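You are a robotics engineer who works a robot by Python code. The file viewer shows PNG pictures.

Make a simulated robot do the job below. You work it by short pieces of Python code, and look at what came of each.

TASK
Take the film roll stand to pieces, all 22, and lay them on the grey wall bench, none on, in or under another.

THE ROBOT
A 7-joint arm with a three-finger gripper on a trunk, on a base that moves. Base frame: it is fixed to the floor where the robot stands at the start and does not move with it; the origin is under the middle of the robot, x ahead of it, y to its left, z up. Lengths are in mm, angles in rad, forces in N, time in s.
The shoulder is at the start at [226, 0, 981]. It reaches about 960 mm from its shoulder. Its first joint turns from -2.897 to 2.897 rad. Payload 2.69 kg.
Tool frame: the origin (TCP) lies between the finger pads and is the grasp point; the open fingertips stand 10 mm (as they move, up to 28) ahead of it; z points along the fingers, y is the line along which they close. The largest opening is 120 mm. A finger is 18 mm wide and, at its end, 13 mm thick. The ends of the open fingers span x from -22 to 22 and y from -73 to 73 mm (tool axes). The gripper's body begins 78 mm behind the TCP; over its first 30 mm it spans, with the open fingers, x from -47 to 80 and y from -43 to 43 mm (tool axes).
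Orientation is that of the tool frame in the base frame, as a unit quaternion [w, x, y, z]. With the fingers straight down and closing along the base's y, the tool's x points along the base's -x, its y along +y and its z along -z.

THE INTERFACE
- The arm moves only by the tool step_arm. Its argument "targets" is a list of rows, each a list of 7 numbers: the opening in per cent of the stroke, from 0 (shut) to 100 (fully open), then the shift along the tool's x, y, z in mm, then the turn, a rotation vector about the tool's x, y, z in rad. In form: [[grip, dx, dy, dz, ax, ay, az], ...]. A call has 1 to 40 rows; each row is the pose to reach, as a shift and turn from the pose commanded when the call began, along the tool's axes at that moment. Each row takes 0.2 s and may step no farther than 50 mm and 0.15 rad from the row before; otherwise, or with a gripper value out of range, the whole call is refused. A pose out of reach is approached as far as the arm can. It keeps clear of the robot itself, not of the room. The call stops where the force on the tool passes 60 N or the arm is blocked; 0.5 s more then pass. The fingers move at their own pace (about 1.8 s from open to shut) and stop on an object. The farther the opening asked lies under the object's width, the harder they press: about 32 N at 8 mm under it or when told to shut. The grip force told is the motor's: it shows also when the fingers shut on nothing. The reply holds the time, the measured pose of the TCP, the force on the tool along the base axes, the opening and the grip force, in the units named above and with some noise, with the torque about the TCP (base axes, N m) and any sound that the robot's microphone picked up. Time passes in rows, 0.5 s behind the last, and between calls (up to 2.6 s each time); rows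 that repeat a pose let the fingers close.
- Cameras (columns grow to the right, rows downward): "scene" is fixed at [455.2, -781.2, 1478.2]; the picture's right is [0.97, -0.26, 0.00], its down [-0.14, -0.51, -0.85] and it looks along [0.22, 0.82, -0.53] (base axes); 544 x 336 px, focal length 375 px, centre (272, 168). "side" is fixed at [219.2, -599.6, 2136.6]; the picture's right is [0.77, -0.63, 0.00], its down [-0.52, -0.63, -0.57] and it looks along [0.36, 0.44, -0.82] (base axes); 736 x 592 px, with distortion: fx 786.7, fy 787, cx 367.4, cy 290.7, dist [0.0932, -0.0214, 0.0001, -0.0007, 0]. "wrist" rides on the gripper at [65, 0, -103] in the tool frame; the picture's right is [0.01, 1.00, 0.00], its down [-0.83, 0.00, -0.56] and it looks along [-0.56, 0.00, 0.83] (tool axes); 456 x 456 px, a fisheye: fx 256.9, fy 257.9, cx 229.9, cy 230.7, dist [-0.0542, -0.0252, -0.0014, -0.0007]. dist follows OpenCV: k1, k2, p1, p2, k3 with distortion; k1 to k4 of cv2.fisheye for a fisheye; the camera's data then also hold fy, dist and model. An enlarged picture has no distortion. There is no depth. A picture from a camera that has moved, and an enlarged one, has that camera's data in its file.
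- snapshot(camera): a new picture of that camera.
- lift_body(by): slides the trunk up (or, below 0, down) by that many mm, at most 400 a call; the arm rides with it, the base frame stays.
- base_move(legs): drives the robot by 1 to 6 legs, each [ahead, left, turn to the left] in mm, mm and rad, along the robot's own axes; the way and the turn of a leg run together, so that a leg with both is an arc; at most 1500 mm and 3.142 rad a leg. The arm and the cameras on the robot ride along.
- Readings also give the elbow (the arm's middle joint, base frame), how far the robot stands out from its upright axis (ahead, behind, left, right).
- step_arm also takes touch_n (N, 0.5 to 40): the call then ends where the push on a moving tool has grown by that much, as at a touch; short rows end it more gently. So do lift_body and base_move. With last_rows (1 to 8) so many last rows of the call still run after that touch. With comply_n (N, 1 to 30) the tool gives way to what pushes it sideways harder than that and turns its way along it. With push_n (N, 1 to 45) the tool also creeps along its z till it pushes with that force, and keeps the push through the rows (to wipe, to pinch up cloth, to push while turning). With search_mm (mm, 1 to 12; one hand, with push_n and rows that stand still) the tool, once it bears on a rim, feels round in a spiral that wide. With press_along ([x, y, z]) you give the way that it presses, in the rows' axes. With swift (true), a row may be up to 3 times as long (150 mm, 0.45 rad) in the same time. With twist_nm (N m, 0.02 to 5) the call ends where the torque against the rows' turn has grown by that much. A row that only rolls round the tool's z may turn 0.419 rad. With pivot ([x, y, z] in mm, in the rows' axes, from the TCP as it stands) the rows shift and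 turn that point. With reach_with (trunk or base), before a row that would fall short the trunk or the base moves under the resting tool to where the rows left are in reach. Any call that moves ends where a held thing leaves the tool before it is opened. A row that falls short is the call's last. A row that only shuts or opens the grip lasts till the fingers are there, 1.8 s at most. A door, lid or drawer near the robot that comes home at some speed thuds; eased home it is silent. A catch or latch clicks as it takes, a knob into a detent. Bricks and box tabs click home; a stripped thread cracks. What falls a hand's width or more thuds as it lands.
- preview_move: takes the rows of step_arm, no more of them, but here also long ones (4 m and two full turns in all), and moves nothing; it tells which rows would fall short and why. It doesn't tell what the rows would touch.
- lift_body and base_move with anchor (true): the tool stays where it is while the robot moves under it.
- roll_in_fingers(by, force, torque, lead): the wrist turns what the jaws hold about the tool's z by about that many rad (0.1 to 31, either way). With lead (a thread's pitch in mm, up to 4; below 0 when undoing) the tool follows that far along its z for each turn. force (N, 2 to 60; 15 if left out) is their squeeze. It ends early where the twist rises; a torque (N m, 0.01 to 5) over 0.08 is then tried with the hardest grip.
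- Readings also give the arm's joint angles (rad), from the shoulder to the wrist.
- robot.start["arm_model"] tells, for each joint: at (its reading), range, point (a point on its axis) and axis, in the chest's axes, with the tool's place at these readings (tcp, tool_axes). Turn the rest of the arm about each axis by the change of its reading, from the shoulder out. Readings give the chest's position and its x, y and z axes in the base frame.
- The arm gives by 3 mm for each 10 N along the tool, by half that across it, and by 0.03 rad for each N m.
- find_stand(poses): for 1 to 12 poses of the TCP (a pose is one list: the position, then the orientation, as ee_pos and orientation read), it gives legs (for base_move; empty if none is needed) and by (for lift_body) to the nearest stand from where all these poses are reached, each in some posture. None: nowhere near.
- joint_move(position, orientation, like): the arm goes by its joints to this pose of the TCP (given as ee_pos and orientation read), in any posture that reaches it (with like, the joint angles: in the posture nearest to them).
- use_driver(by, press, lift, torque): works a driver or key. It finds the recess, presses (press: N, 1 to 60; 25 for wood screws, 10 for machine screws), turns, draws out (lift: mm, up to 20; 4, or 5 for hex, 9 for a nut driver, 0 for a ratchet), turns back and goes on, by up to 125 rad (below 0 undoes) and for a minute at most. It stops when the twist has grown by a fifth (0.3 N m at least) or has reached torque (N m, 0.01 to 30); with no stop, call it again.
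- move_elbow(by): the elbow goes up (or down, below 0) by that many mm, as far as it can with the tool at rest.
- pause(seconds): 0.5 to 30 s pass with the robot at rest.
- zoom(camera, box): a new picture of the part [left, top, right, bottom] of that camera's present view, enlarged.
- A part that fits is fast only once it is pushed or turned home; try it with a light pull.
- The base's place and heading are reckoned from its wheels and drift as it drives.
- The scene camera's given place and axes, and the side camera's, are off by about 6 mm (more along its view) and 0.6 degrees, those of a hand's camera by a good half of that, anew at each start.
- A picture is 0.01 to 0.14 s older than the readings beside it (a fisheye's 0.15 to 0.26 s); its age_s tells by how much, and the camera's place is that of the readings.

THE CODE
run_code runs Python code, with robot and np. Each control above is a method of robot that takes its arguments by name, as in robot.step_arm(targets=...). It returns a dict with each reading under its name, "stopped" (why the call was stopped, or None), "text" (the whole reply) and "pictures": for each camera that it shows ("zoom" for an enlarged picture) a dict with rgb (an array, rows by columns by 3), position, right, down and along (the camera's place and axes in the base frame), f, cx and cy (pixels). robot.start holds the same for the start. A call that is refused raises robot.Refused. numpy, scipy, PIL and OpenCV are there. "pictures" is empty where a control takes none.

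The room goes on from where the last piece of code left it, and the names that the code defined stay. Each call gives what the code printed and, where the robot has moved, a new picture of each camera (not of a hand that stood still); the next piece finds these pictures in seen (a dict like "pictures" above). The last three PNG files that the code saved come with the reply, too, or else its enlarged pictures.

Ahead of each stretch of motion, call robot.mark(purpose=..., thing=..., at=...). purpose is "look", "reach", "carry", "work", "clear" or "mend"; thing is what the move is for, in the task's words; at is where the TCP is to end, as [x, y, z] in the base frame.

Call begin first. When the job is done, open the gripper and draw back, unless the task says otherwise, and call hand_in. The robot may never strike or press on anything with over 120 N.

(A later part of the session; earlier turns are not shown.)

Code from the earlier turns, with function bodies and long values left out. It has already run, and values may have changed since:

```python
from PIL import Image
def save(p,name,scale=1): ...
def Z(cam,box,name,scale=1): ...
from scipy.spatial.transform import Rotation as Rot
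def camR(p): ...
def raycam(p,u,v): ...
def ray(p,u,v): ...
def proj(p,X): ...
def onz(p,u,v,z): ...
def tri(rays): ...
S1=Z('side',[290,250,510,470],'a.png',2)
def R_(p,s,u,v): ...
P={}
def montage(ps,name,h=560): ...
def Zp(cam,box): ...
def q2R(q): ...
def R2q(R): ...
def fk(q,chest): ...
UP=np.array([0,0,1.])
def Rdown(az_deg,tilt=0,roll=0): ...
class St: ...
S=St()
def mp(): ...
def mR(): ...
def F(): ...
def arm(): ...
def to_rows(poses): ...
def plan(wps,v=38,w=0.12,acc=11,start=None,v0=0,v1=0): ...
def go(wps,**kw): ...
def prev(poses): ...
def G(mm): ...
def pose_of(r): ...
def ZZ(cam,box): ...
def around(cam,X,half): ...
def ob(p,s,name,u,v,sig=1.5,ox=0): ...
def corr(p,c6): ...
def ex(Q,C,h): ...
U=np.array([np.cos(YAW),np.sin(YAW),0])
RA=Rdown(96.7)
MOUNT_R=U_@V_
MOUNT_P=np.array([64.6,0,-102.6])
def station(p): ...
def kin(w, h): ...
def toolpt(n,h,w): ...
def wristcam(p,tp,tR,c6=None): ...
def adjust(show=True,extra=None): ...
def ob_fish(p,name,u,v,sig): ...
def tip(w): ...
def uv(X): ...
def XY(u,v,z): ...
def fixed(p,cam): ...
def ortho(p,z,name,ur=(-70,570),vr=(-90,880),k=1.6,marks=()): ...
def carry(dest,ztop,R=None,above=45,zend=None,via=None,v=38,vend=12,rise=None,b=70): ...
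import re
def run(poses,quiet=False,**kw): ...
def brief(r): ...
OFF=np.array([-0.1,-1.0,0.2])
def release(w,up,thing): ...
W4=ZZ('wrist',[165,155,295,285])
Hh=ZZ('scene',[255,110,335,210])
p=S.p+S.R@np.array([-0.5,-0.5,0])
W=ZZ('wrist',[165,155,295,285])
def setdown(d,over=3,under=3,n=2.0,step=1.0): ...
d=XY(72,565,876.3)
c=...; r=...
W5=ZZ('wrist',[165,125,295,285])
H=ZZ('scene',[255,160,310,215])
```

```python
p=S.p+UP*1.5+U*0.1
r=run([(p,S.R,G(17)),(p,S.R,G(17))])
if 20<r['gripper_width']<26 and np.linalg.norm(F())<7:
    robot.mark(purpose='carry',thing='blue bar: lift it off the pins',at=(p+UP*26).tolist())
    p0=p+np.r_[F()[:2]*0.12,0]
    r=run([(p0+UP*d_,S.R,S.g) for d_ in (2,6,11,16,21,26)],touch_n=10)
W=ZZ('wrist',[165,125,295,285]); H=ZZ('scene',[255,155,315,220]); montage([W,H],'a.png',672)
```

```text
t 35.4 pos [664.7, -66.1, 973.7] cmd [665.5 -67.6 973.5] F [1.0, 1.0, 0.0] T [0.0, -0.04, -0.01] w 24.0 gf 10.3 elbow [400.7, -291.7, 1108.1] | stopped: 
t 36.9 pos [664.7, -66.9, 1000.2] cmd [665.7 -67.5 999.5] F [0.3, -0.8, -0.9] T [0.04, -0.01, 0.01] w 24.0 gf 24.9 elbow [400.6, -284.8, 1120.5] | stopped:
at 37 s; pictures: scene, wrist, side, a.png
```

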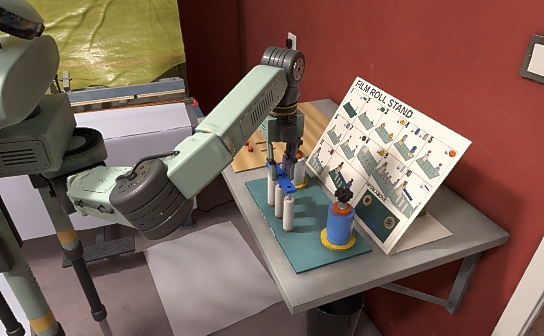

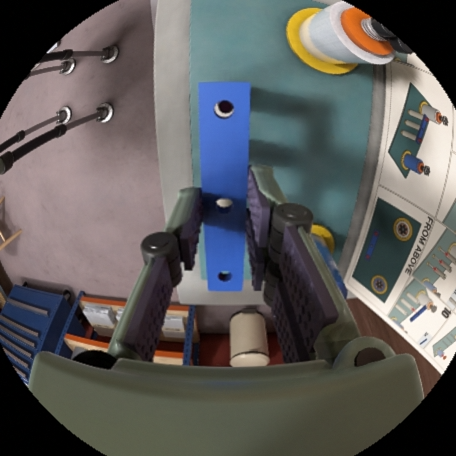

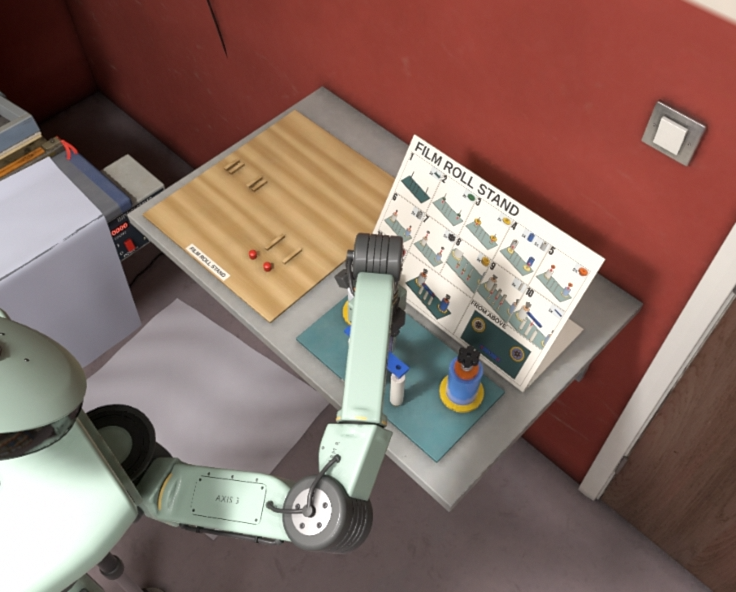

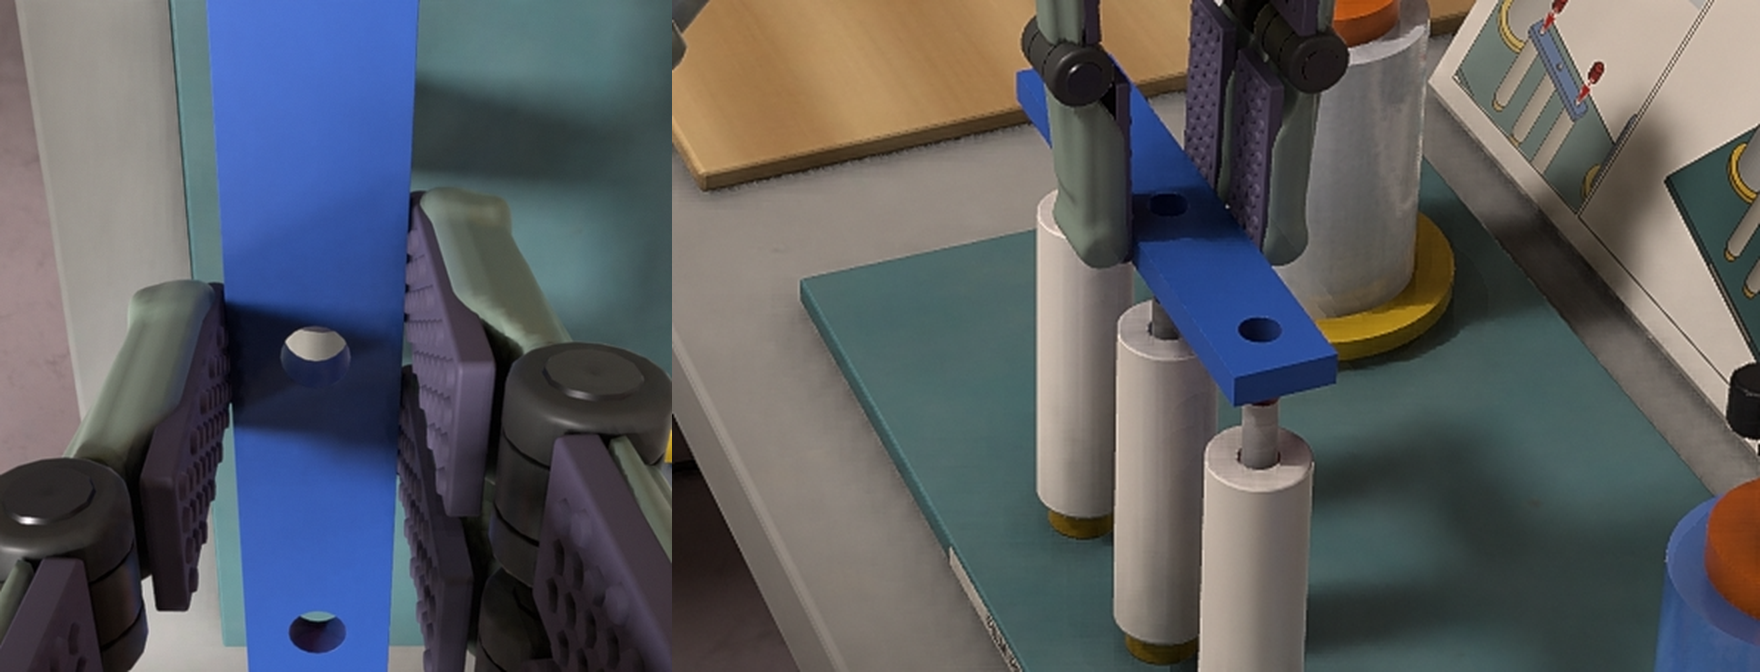

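```python
def grip(p,w,R=None,n=3):
    R=S.R if R is None else R
    return run([(np.array(p,float),R,G(w))]*n)
d=XY(200,505,878)
robot.mark(purpose='carry',thing='blue bar, to the bench',at=d.tolist())
r=go([dict(p=XY(40,260,1042),b=70),dict(p=XY(200,505,1005),b=95),dict(p=d+UP*3,v=26)],acc=9)
r=setdown(d)
PIN={'L':np.array([659.55,-16.4]),'M':np.array([665.5,-67.6]),'R':np.array([671.3,-118.8])}
if r['stopped']:
    robot.mark(purpose='clear',thing='blue bar',at=S.p.tolist())
    run([(S.p+UP*.5,S.R,G(38))])
    c=np.r_[PIN['L'],948]
    robot.mark(purpose='reach',thing='left white roller',at=c.tolist())
    r=go([dict(p=S.p+UP*110,b=80,v=30),dict(p=XY(50,340,1035),b=60),dict(p=c+UP*72,b=35),dict(p=c,v=18)],acc=9)
W5=ZZ('wrist',[150,150,310,310]); H=ZZ('scene',[245,150,310,220]); montage([W5,H],'a.png',672)
```

```text
t 41.2 pos [792.8, 279.0, 880.3] cmd [793.1 277.1 881. ] F [-0.6, -0.4, -1.0] T [0.03, -0.01, -0.03] w 24.0 gf 24.8 elbow [577.6, -7.6, 1078.8] | stopped: 
t 43.0 pos [792.1, 278.4, 877.4] cmd [793.1 277.1 877.4] F [0.1, -0.1, 1.0] T [-0.01, 0.03, -0.02] w 24.0 gf 25.4 elbow [577.4, -10.9, 1077.7] | stopped: stopped in row 6: the force on the tool changed by as much as was asked; the commanded pos
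t 43.8 pos [792.2, 278.3, 877.4] cmd [793.1 277.1 877.9] F [-0.8, 0.4, 0.9] T [-0.02, 0.01, 0.0] w 38.9 gf 0.1 elbow [574.0, -10.1, 1076.1] | stopped: 
t 48.2 pos [659.0, -15.4, 948.0] cmd [659.6 -16.4 948. ] F [1.0, -0.4, -0.2] T [0.01, -0.01, -0.01] w 38.9 gf 0.0 elbow [427.8, -276.9, 1099.1] | stopped:
at 48 s; pictures: scene, wrist, side, a.png
```

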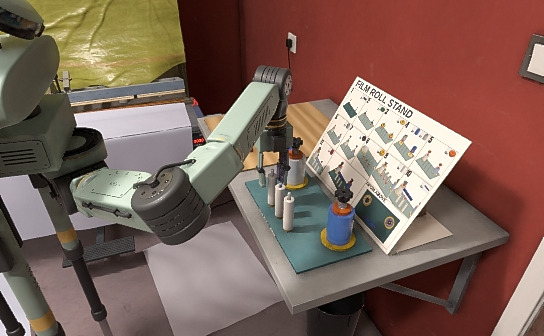

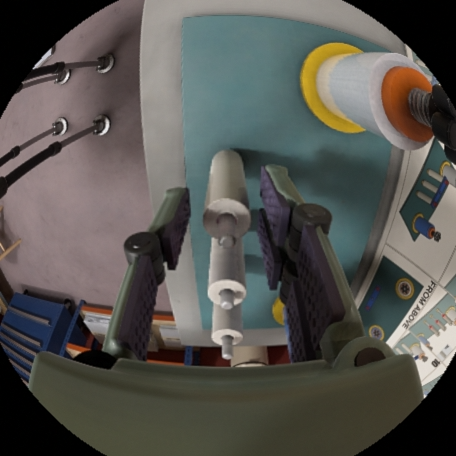

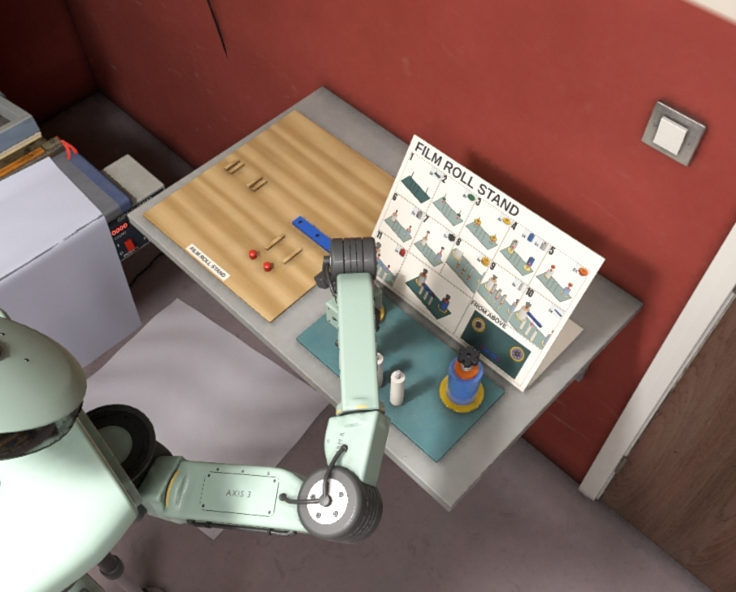

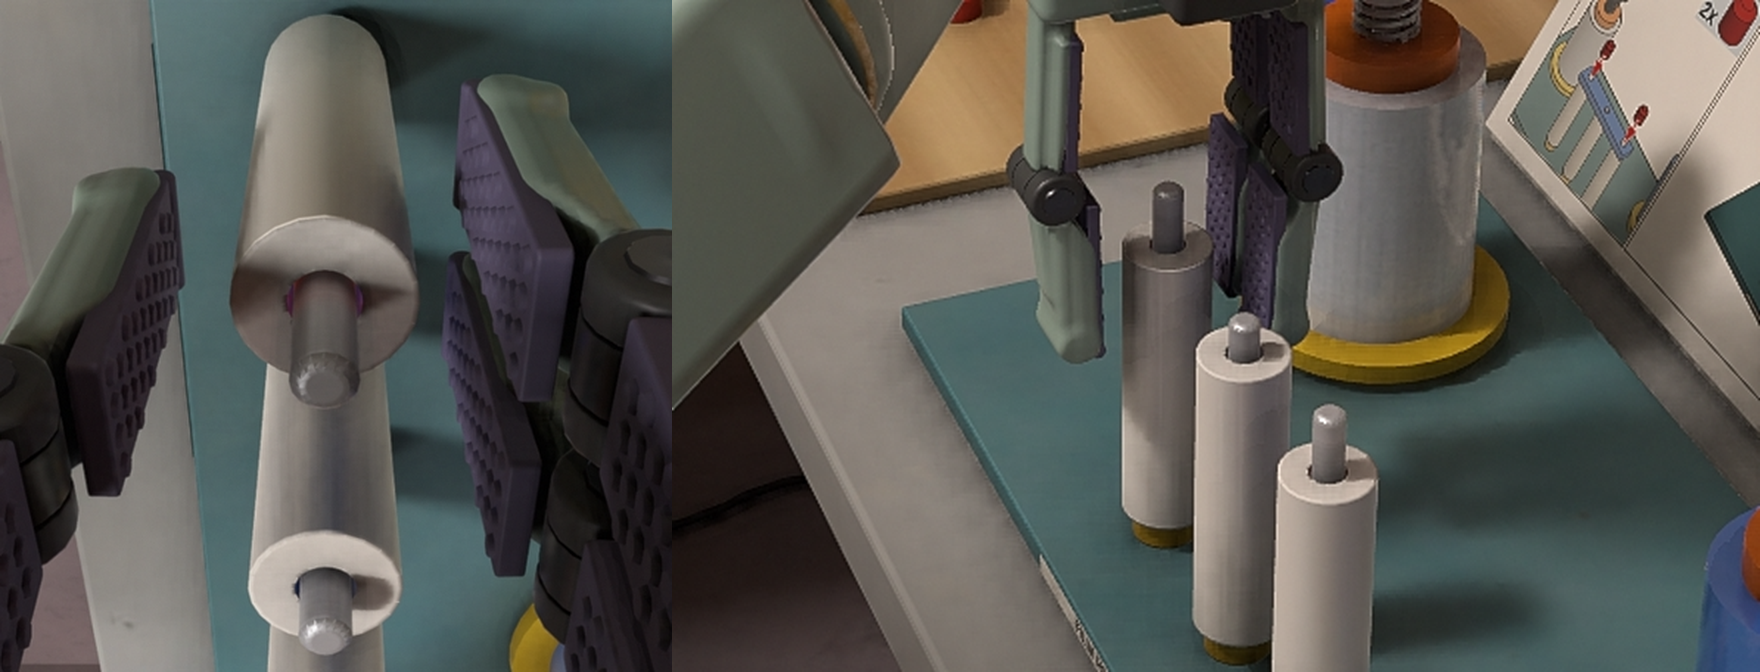

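```python
p=S.p+U*0.3
r=grip(p,17.5)
if 20<r['gripper_width']<27 and np.linalg.norm(F())<7:
    robot.mark(purpose='carry',thing='left white roller: lift it off its pin',at=(p+UP*116).tolist())
    p0=p+np.r_[F()[:2]*0.12,0]
    r=run([(p0+UP*d_,S.R,S.g) for d_ in (3,9,18)])
    if np.linalg.norm(F())<4:
        r=go([dict(p=p0+UP*116,v=18)],acc=7)
W=ZZ('wrist',[150,120,310,280]); H=ZZ('scene',[235,130,320,235]); montage([W,H],'a.png',672)
```

```text
t 49.6 pos [659.1, -15.3, 947.9] cmd [659.8 -16.4 948. ] F [-0.2, -0.3, -0.3] T [0.01, -0.02, -0.02] w 23.0 gf 15.3 elbow [427.8, -276.9, 1099.1] | stopped: 
    ['mean force: [-0.27, 0.13, 0.08]']
t 50.6 pos [659.8, -14.8, 966.2] cmd [659.8 -16.4 966. ] F [1.0, 0.3, -0.5] T [0.03, -0.01, -0.01] w 23.0 gf 15.3 elbow [425.3, -275.4, 1104.4] | stopped: 
t 52.6 pos [660.3, -15.7, 1064.9] cmd [ 659.8  -16.4 1064. ] F [-0.4, -0.1, -1.2] T [0.03, 0.01, 0.02] w 23.0 gf 15.2 elbow [426.5, -247.0, 1152.0] | stopped:
at 53 s; pictures: scene, wrist, side, a.png
```

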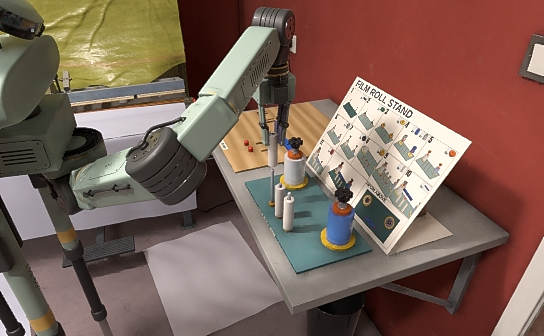

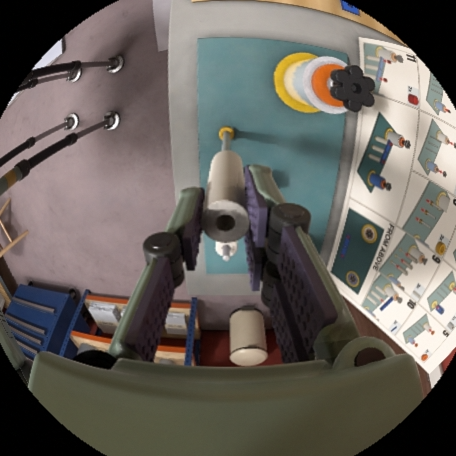

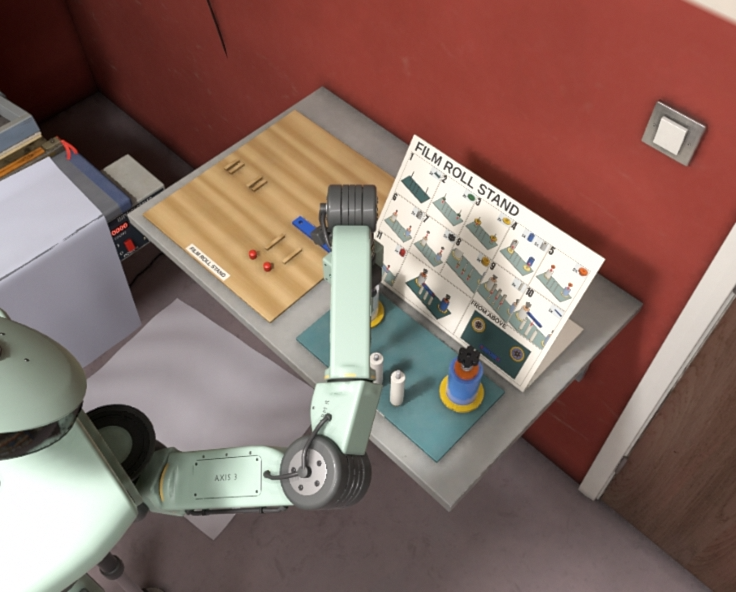

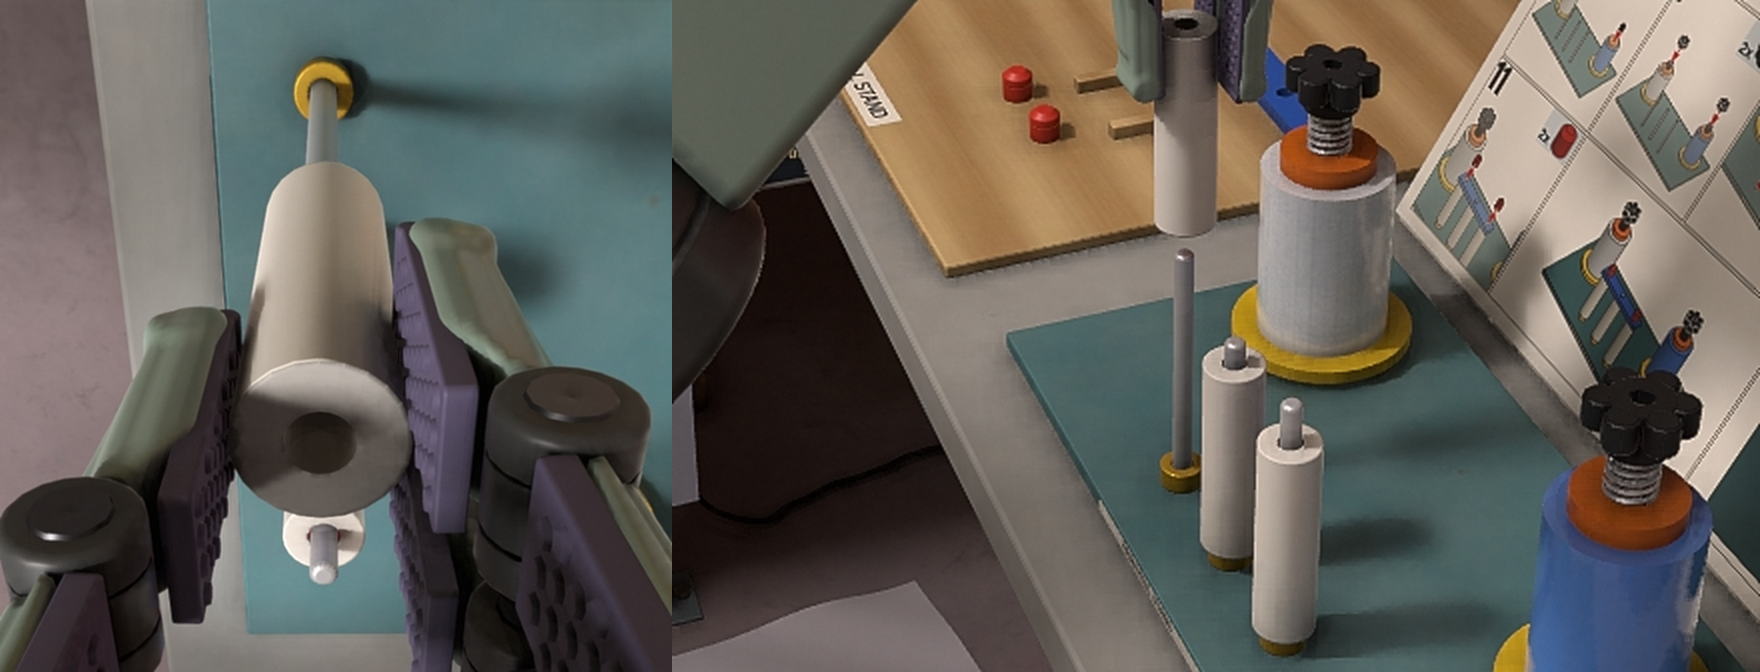

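```python
SP1=ZZ('scene',[260,188,296,236]); save(SP1,'b.png',3)
d=XY(25,560,939.3)
robot.mark(purpose='carry',thing='left white roller, to the bench',at=d.tolist())
r=go([dict(p=XY(33,290,1066),b=50),dict(p=XY(25,560,1015),b=65),dict(p=d+UP*4,v=24)],acc=9)
r=setdown(d,under=4)
if r['stopped']:
    ZROL=S.p[2]
    robot.mark(purpose='clear',thing='left white roller',at=S.p.tolist())
    run([(S.p+UP*.3,S.R,G(39))])
    c=np.r_[PIN['M']+0.3*U[:2],948]
    robot.mark(purpose='reach',thing='middle white roller',at=c.tolist())
    r=go([dict(p=S.p+UP*85,b=45,v=24),dict(p=c+UP*75,b=42),dict(p=c,v=18)],acc=9)
W5=ZZ('wrist',[150,150,310,310]); H=ZZ('side',around('side',d,50)); montage([W5,H],'a.png',672)
```

```text
t 56.1 pos [612.9, 311.5, 943.2] cmd [612.9 311.3 943.3] F [-0.8, -0.7, 0.2] T [-0.01, -0.01, -0.01] w 23.0 gf 16.0 elbow [556.2, -41.1, 1126.0] | stopped: 
t 58.5 pos [612.3, 312.2, 936.3] cmd [612.9 311.3 936.3] F [-0.3, 0.2, -0.4] T [0.01, 0.01, 0.0] w 23.0 gf 16.2 elbow [559.2, -41.8, 1125.2] | stopped: stopped in row 8: the force on the tool changed by as much as was asked; the commanded pos
t 59.2 pos [612.3, 312.2, 936.3] cmd [612.9 311.3 936.6] F [-0.4, 0.9, -0.9] T [0.01, 0.01, 0.0] w 38.9 gf 0.1 elbow [559.2, -41.8, 1125.2] | stopped: 
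t 63.8 pos [666.8, -66.5, 948.5] cmd [665.8 -67.6 948. ] F [0.4, -0.6, 0.1] T [0.02, -0.02, -0.02] w 38.9 gf 0.1 elbow [400.9, -297.0, 1090.5] | stopped:
at 64 s; pictures: scene, wrist, side, b.png, a.png
```

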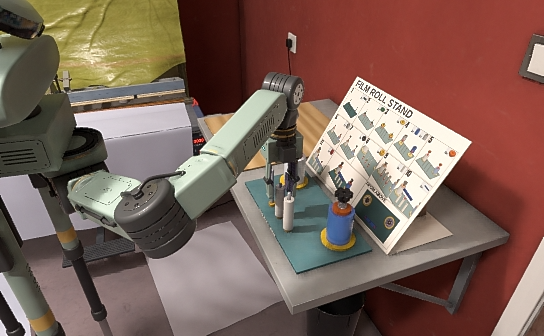

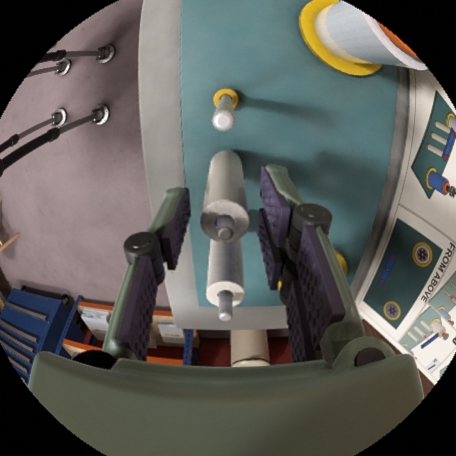

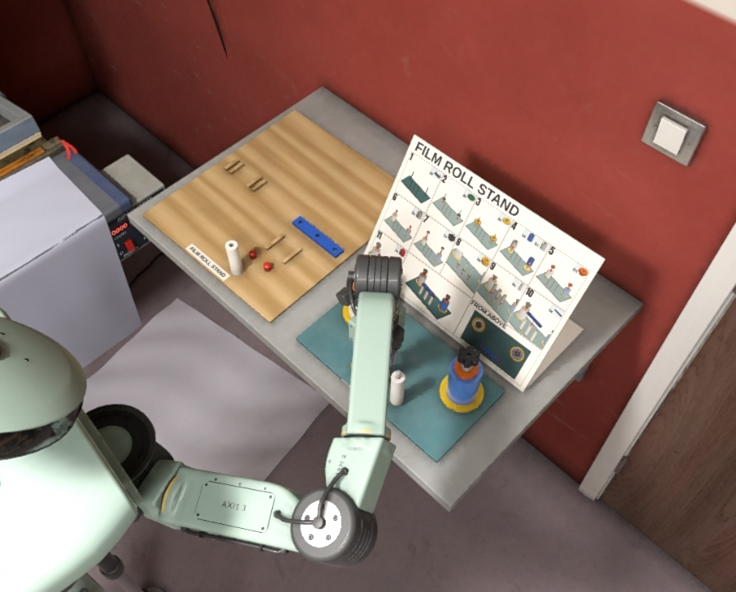

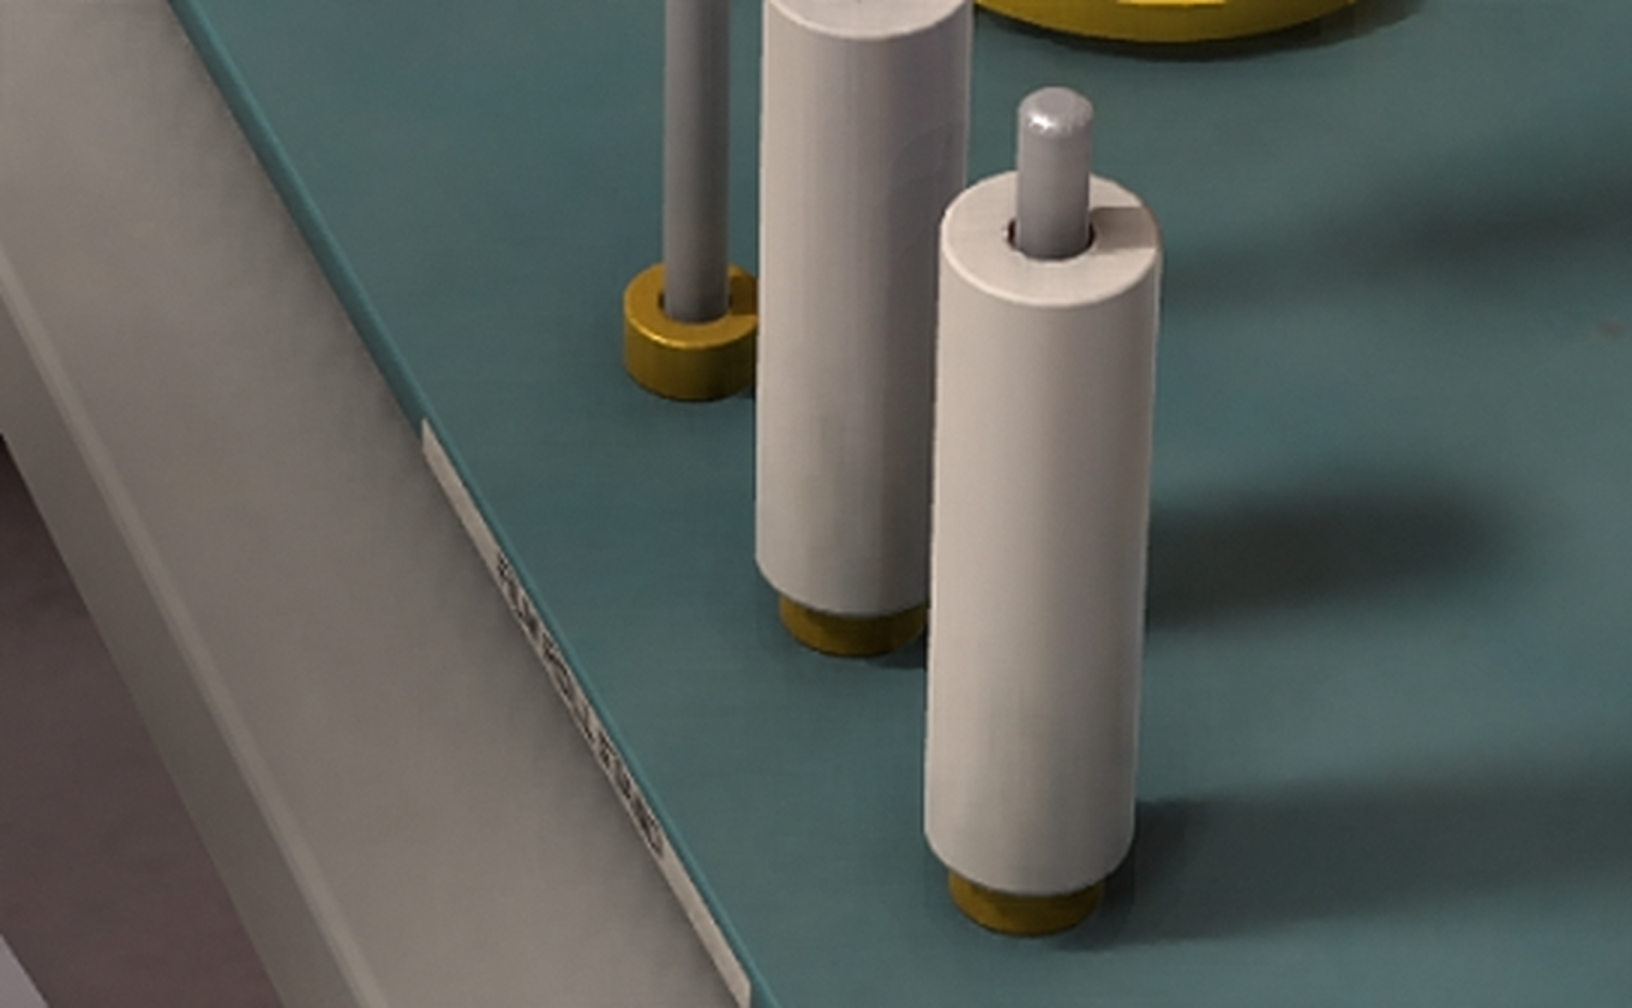

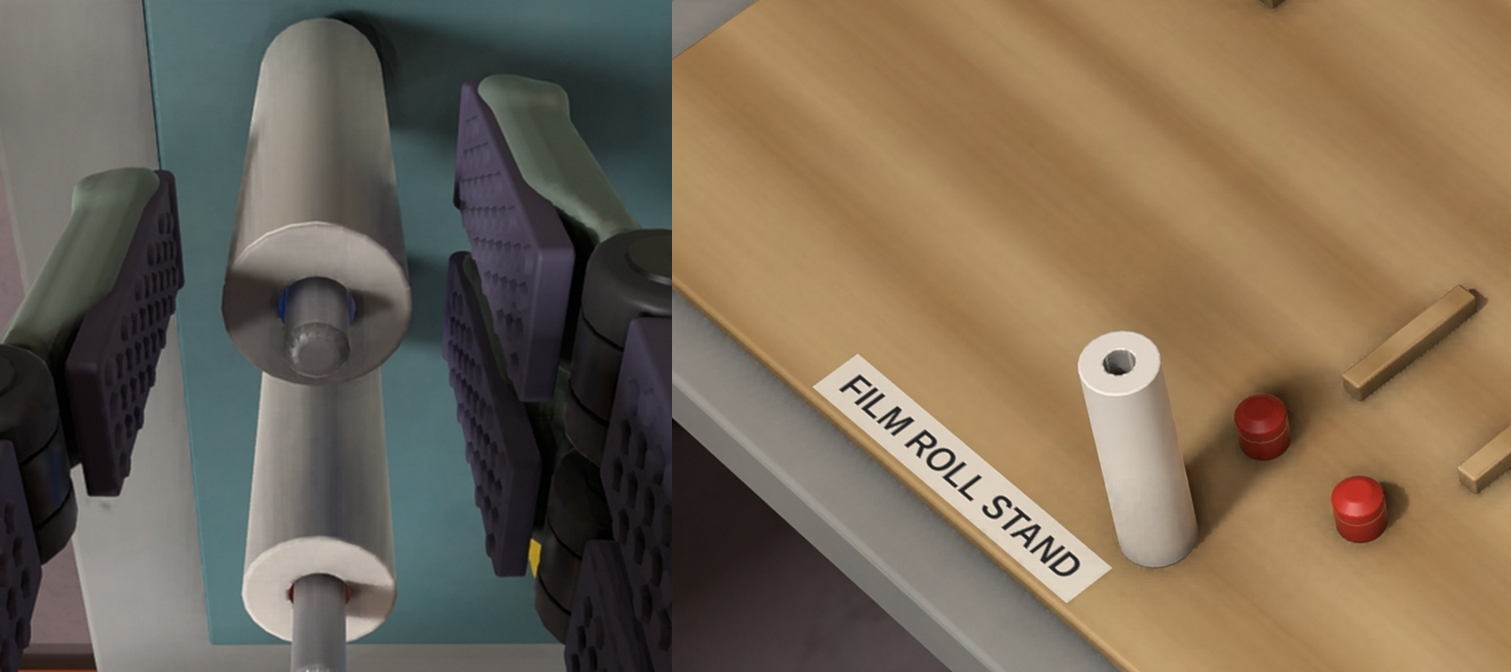

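```python
def roller(p,dest,name,nextc,nextname):
    r=grip(p,17.5)
    if not(20<r['gripper_width']<27 and np.linalg.norm(F())<4): print('check the grip'); return
    d=XY(dest[0],dest[1],ZROL+.3)
    robot.mark(purpose='carry',thing=name+', to the bench',at=d.tolist())
    p0=p+np.r_[F()[:2]*0.1,0]
    r=go([dict(p=p0+UP*140,v=18,b=26),dict(p=XY(33,310,1078),b=60),dict(p=XY(dest[0],dest[1],1025),b=65),dict(p=d+UP*2.5,v=24)],acc=8)
    if r['stopped']: return
    r=setdown(d,under=3)
    if not r['stopped']: print('no touch'); return
    robot.mark(purpose='clear',thing=name,at=S.p.tolist())
    run([(S.p+UP*.3,S.R,G(39))]); return True
p=S.p+S.R@np.array([-0.6,-0.5,0]); PIN['M']=p[:2]-0.3*U[:2]
if roller(p,(25,510),'middle white roller',None,None):
    c=np.r_[PIN['R']+0.1*U[:2],948]
    robot.mark(purpose='reach',thing='right white roller',at=c.tolist())
    r=go([dict(p=S.p+UP*85,b=45,v=24),dict(p=c+UP*75,b=42),dict(p=c,v=18)],acc=9)
W5=ZZ('wrist',[150,150,310,310]); H=ZZ('side',around('side',d,50)); montage([W5,H],'a.png',672)
```

```text
t 65.0 pos [666.8, -66.7, 948.2] cmd [665.4 -68.2 948. ] F [0.1, -0.3, 0.0] T [-0.01, 0.01, 0.0] w 22.4 gf 16.1 elbow [404.5, -295.8, 1090.1] | stopped: 
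    ['mean force: [-0.03, -0.33, 0.1]']
t 70.3 pos [619.6, 261.6, 941.9] cmd [618.7 261.7 939.1] F [-0.2, -0.2, -0.1] T [0.03, 0.01, -0.01] w 22.4 gf 15.5 elbow [544.4, -87.2, 1131.4] | stopped: 
t 71.9 pos [617.7, 262.5, 937.4] cmd [618.7 261.7 937.4] F [-0.6, 0.0, 0.2] T [-0.01, -0.01, 0.06] w 22.4 gf 14.9 elbow [546.5, -92.0, 1129.3] | stopped: stopped in row 5: the force on the tool changed by as much as was asked; the commanded pos
t 72.6 pos [617.7, 262.5, 937.3] cmd [618.7 261.7 937.7] F [0.0, 0.3, -0.6] T [-0.01, 0.02, -0.01] w 38.5 gf 0.1 elbow [546.5, -92.0, 1129.3] | stopped: 
t 77.3 pos [672.2, -117.1, 947.0] cmd [ 671.4 -118.8  948. ] F [-0.7, 0.5, -0.5] T [0.02, 0.01, -0.02] w 38.5 gf 0.1 elbow [379.1, -307.8, 1090.3] | stopped:
at 77 s; pictures: scene, wrist, side, a.png
```

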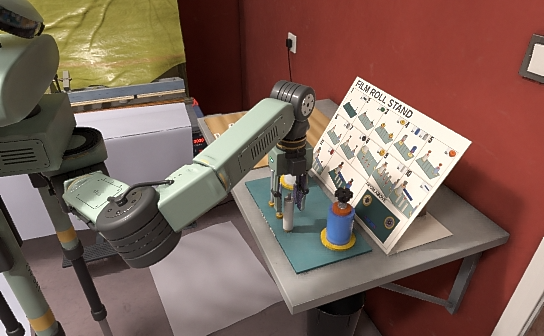

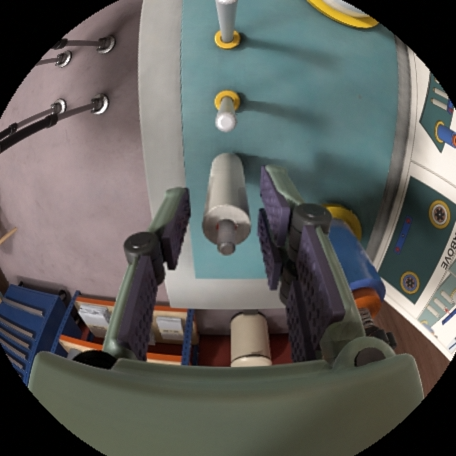

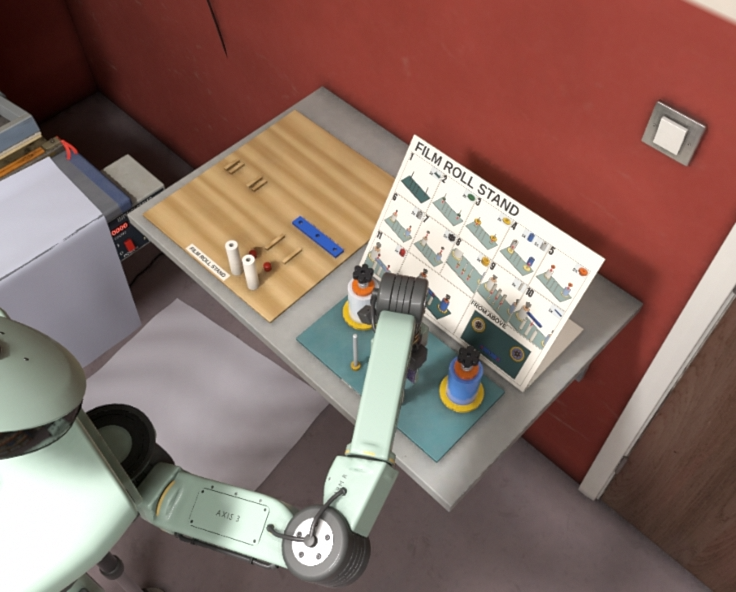

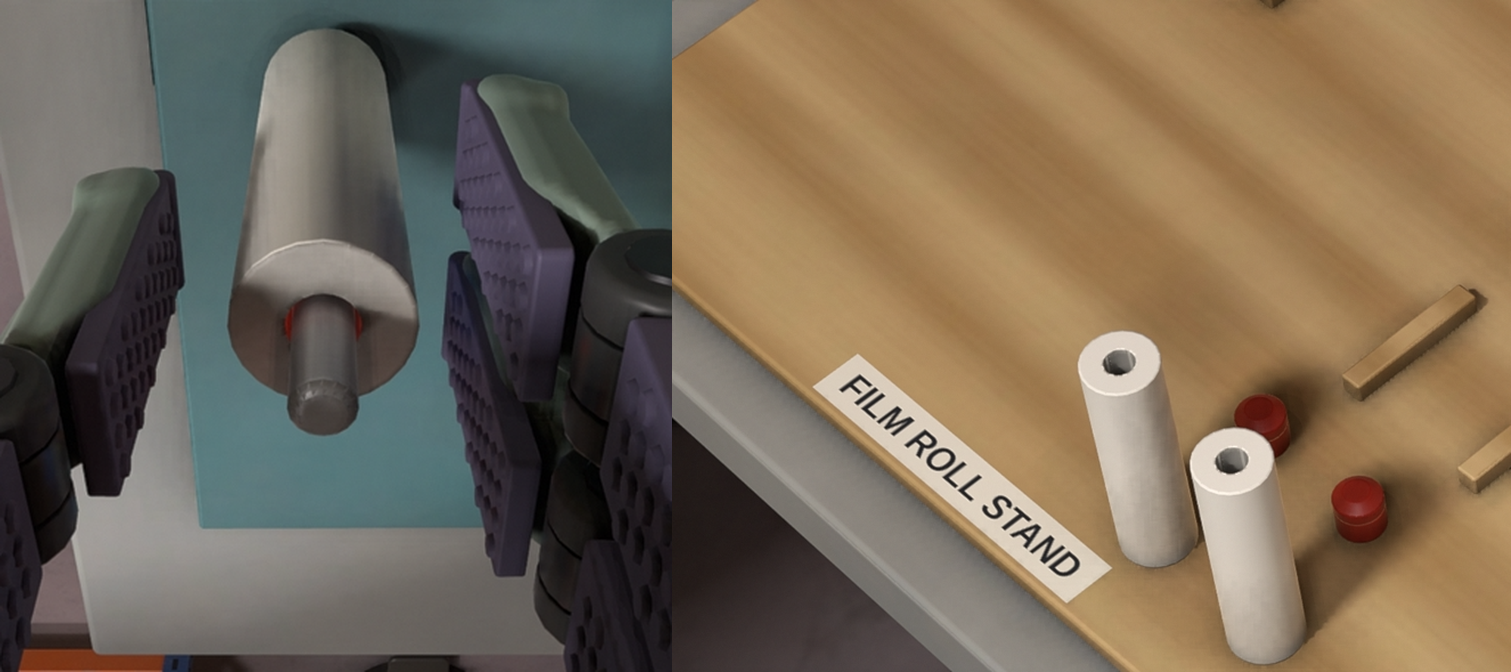

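```python
S1n=ZZ('side',[290,250,510,470]); C1n=ZZ('scene',[240,130,380,280])
def blend(a,b,name,scale=2):
    im=np.dstack([a['rgb'][...,1],b['rgb'][...,1],b['rgb'][...,1]]); Image.fromarray(im).resize((im.shape[1]*scale,im.shape[0]*scale),Image.LANCZOS).save(name)
blend(S1,S1n,'a.png'); 
for l in S.log[-14:]: print(np.array(l['ee_pos'])-l.get('cmd',np.zeros(3)), l['orientation'], l['robot x, y, heading'], l['chest position'])
tR=camR(W5).T@MOUNT_R; print(W5['position']-tR@MOUNT_P, np.degrees(Rot.from_matrix(RA.T@tR).as_rotvec()))
```

```text
[-0.9   1.16 -0.5 ] [-0.001, 0.664, 0.748, -0.001] [0.1, -1.0, -0.0] [124.0, 0.3, 983.9]
[-0.55  1.    0.  ] [-0.001, 0.664, 0.748, -0.001] [0.1, -1.0, -0.0] [124.0, 0.3, 983.9]
[-0.75  1.06 -0.1 ] [-0.001, 0.664, 0.748, -0.001] [0.1, -1.0, -0.0] [124.0, 0.3, 983.9]
[-0.02  1.6   0.2 ] [-0.001, 0.664, 0.748, -0.001] [0.1, -1.0, -0.0] [124.0, 0.3, 983.9]
[0.48 0.7  0.9 ] [-0.001, 0.664, 0.748, -0.001] [0.1, -1.0, -0.0] [124.0, 0.3, 983.9]
[ 0.03  0.15 -0.1 ] [-0.001, 0.664, 0.748, -0.001] [0.1, -1.0, -0.0] [124.0, 0.3, 983.7]
[-0.57  0.85  0.  ] [-0.001, 0.664, 0.748, -0.001] [0.1, -1.0, -0.0] [124.0, 0.3, 983.7]
[-0.57  0.85 -0.3 ] [-0.001, 0.664, 0.748, -0.001] [0.1, -1.0, -0.0] [124.0, 0.3, 983.7]
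[1.   1.06 0.5 ] [-0.001, 0.665, 0.747, -0.002] [0.1, -1.0, -0.0] [124.0, 0.3, 984.3]
[1.43 1.52 0.2 ] [-0.001, 0.665, 0.747, -0.002] [0.1, -1.0, -0.0] [124.0, 0.3, 984.3]
[ 0.89 -0.09  2.8 ] [-0.001, 0.665, 0.747, -0.002] [0.1, -1.0, -0.0] [127.4, 0.7, 985.5]
[-1.01  0.81  0.  ] [-0.001, 0.665, 0.747, -0.001] [0.1, -1.0, -0.0] [127.4, 0.7, 985.4]
[-1.01  0.81 -0.4 ] [-0.001, 0.665, 0.747, -0.002] [0.1, -1.0, -0.0] [127.4, 0.7, 985.5]
[ 0.8   1.69 -1.  ] [-0.001, 0.665, 0.747, -0.002] [0.1, -1.0, -0.0] [127.4, 0.7, 986.0]
[ 672.22 -117.07  946.88] [ 0.13 -0.16  0.01]
at 77 s; pictures: a.png
```

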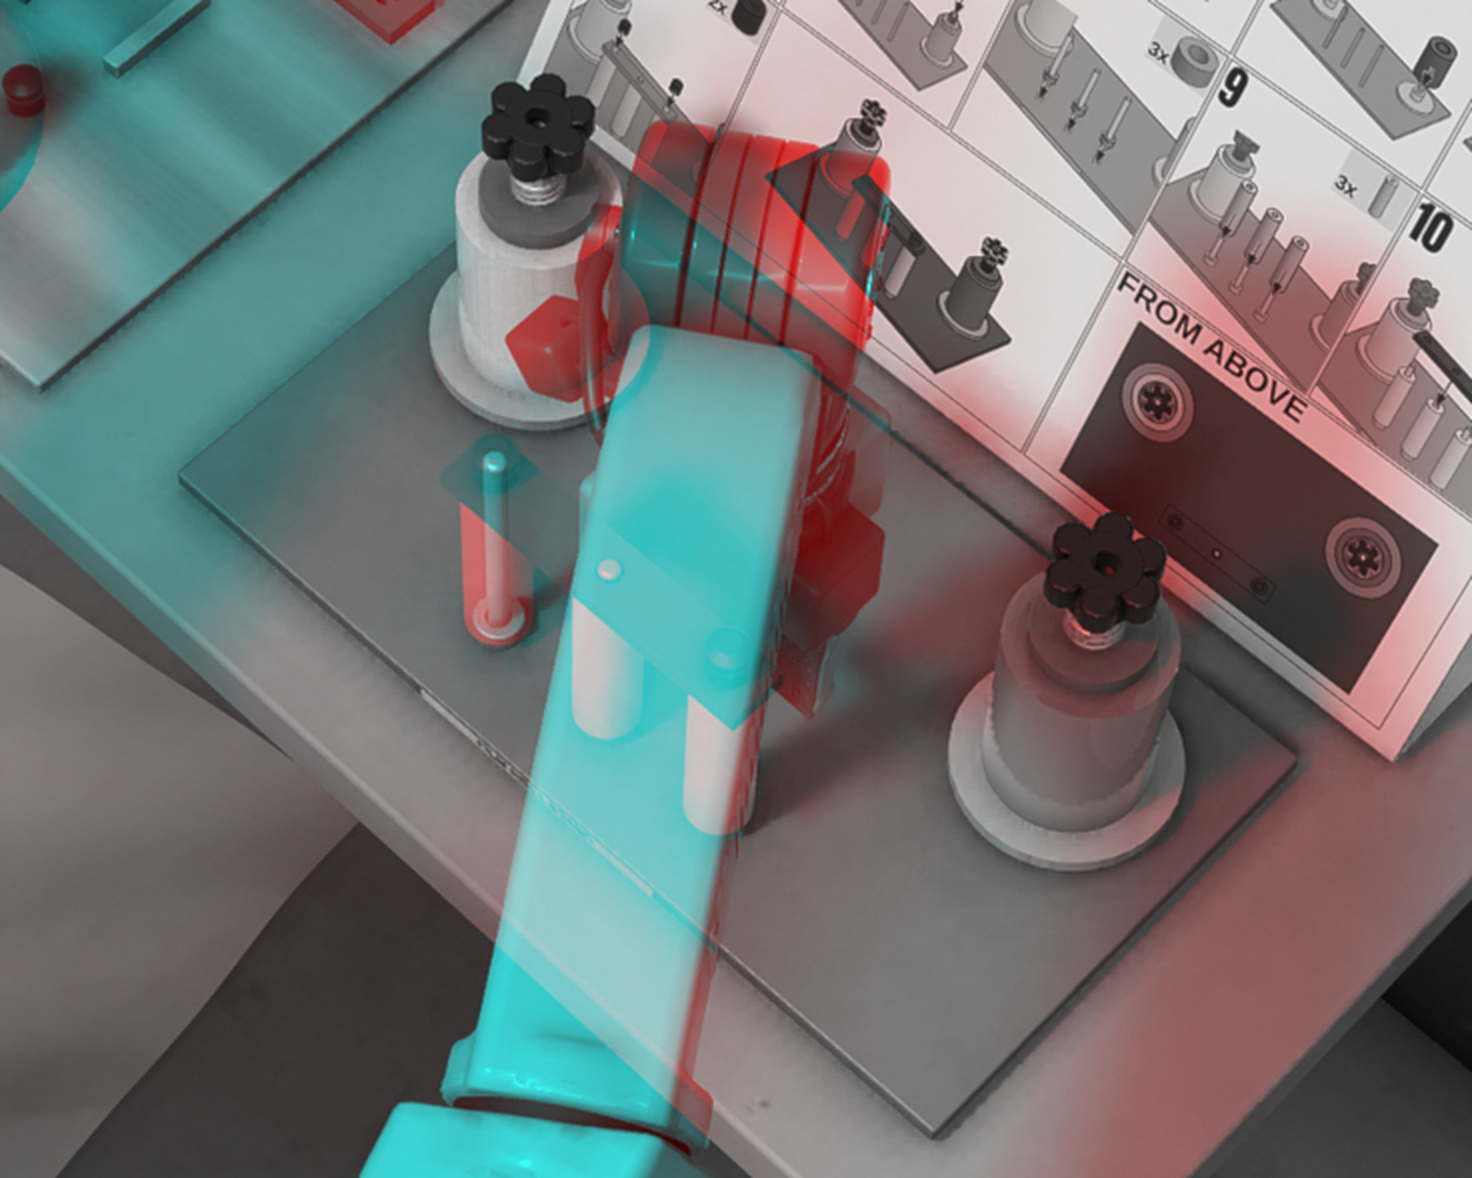

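```python
W6a=ZZ('wrist',[180,20,300,140]); W6b=ZZ('wrist',[340,150,456,300]); montage([W6a,W6b],'a.png',912)
H6=ZZ('scene',[255,130,325,225]); save(H6,'b.png',3)
```

```text
at 77 s; pictures: a.png, b.png
```

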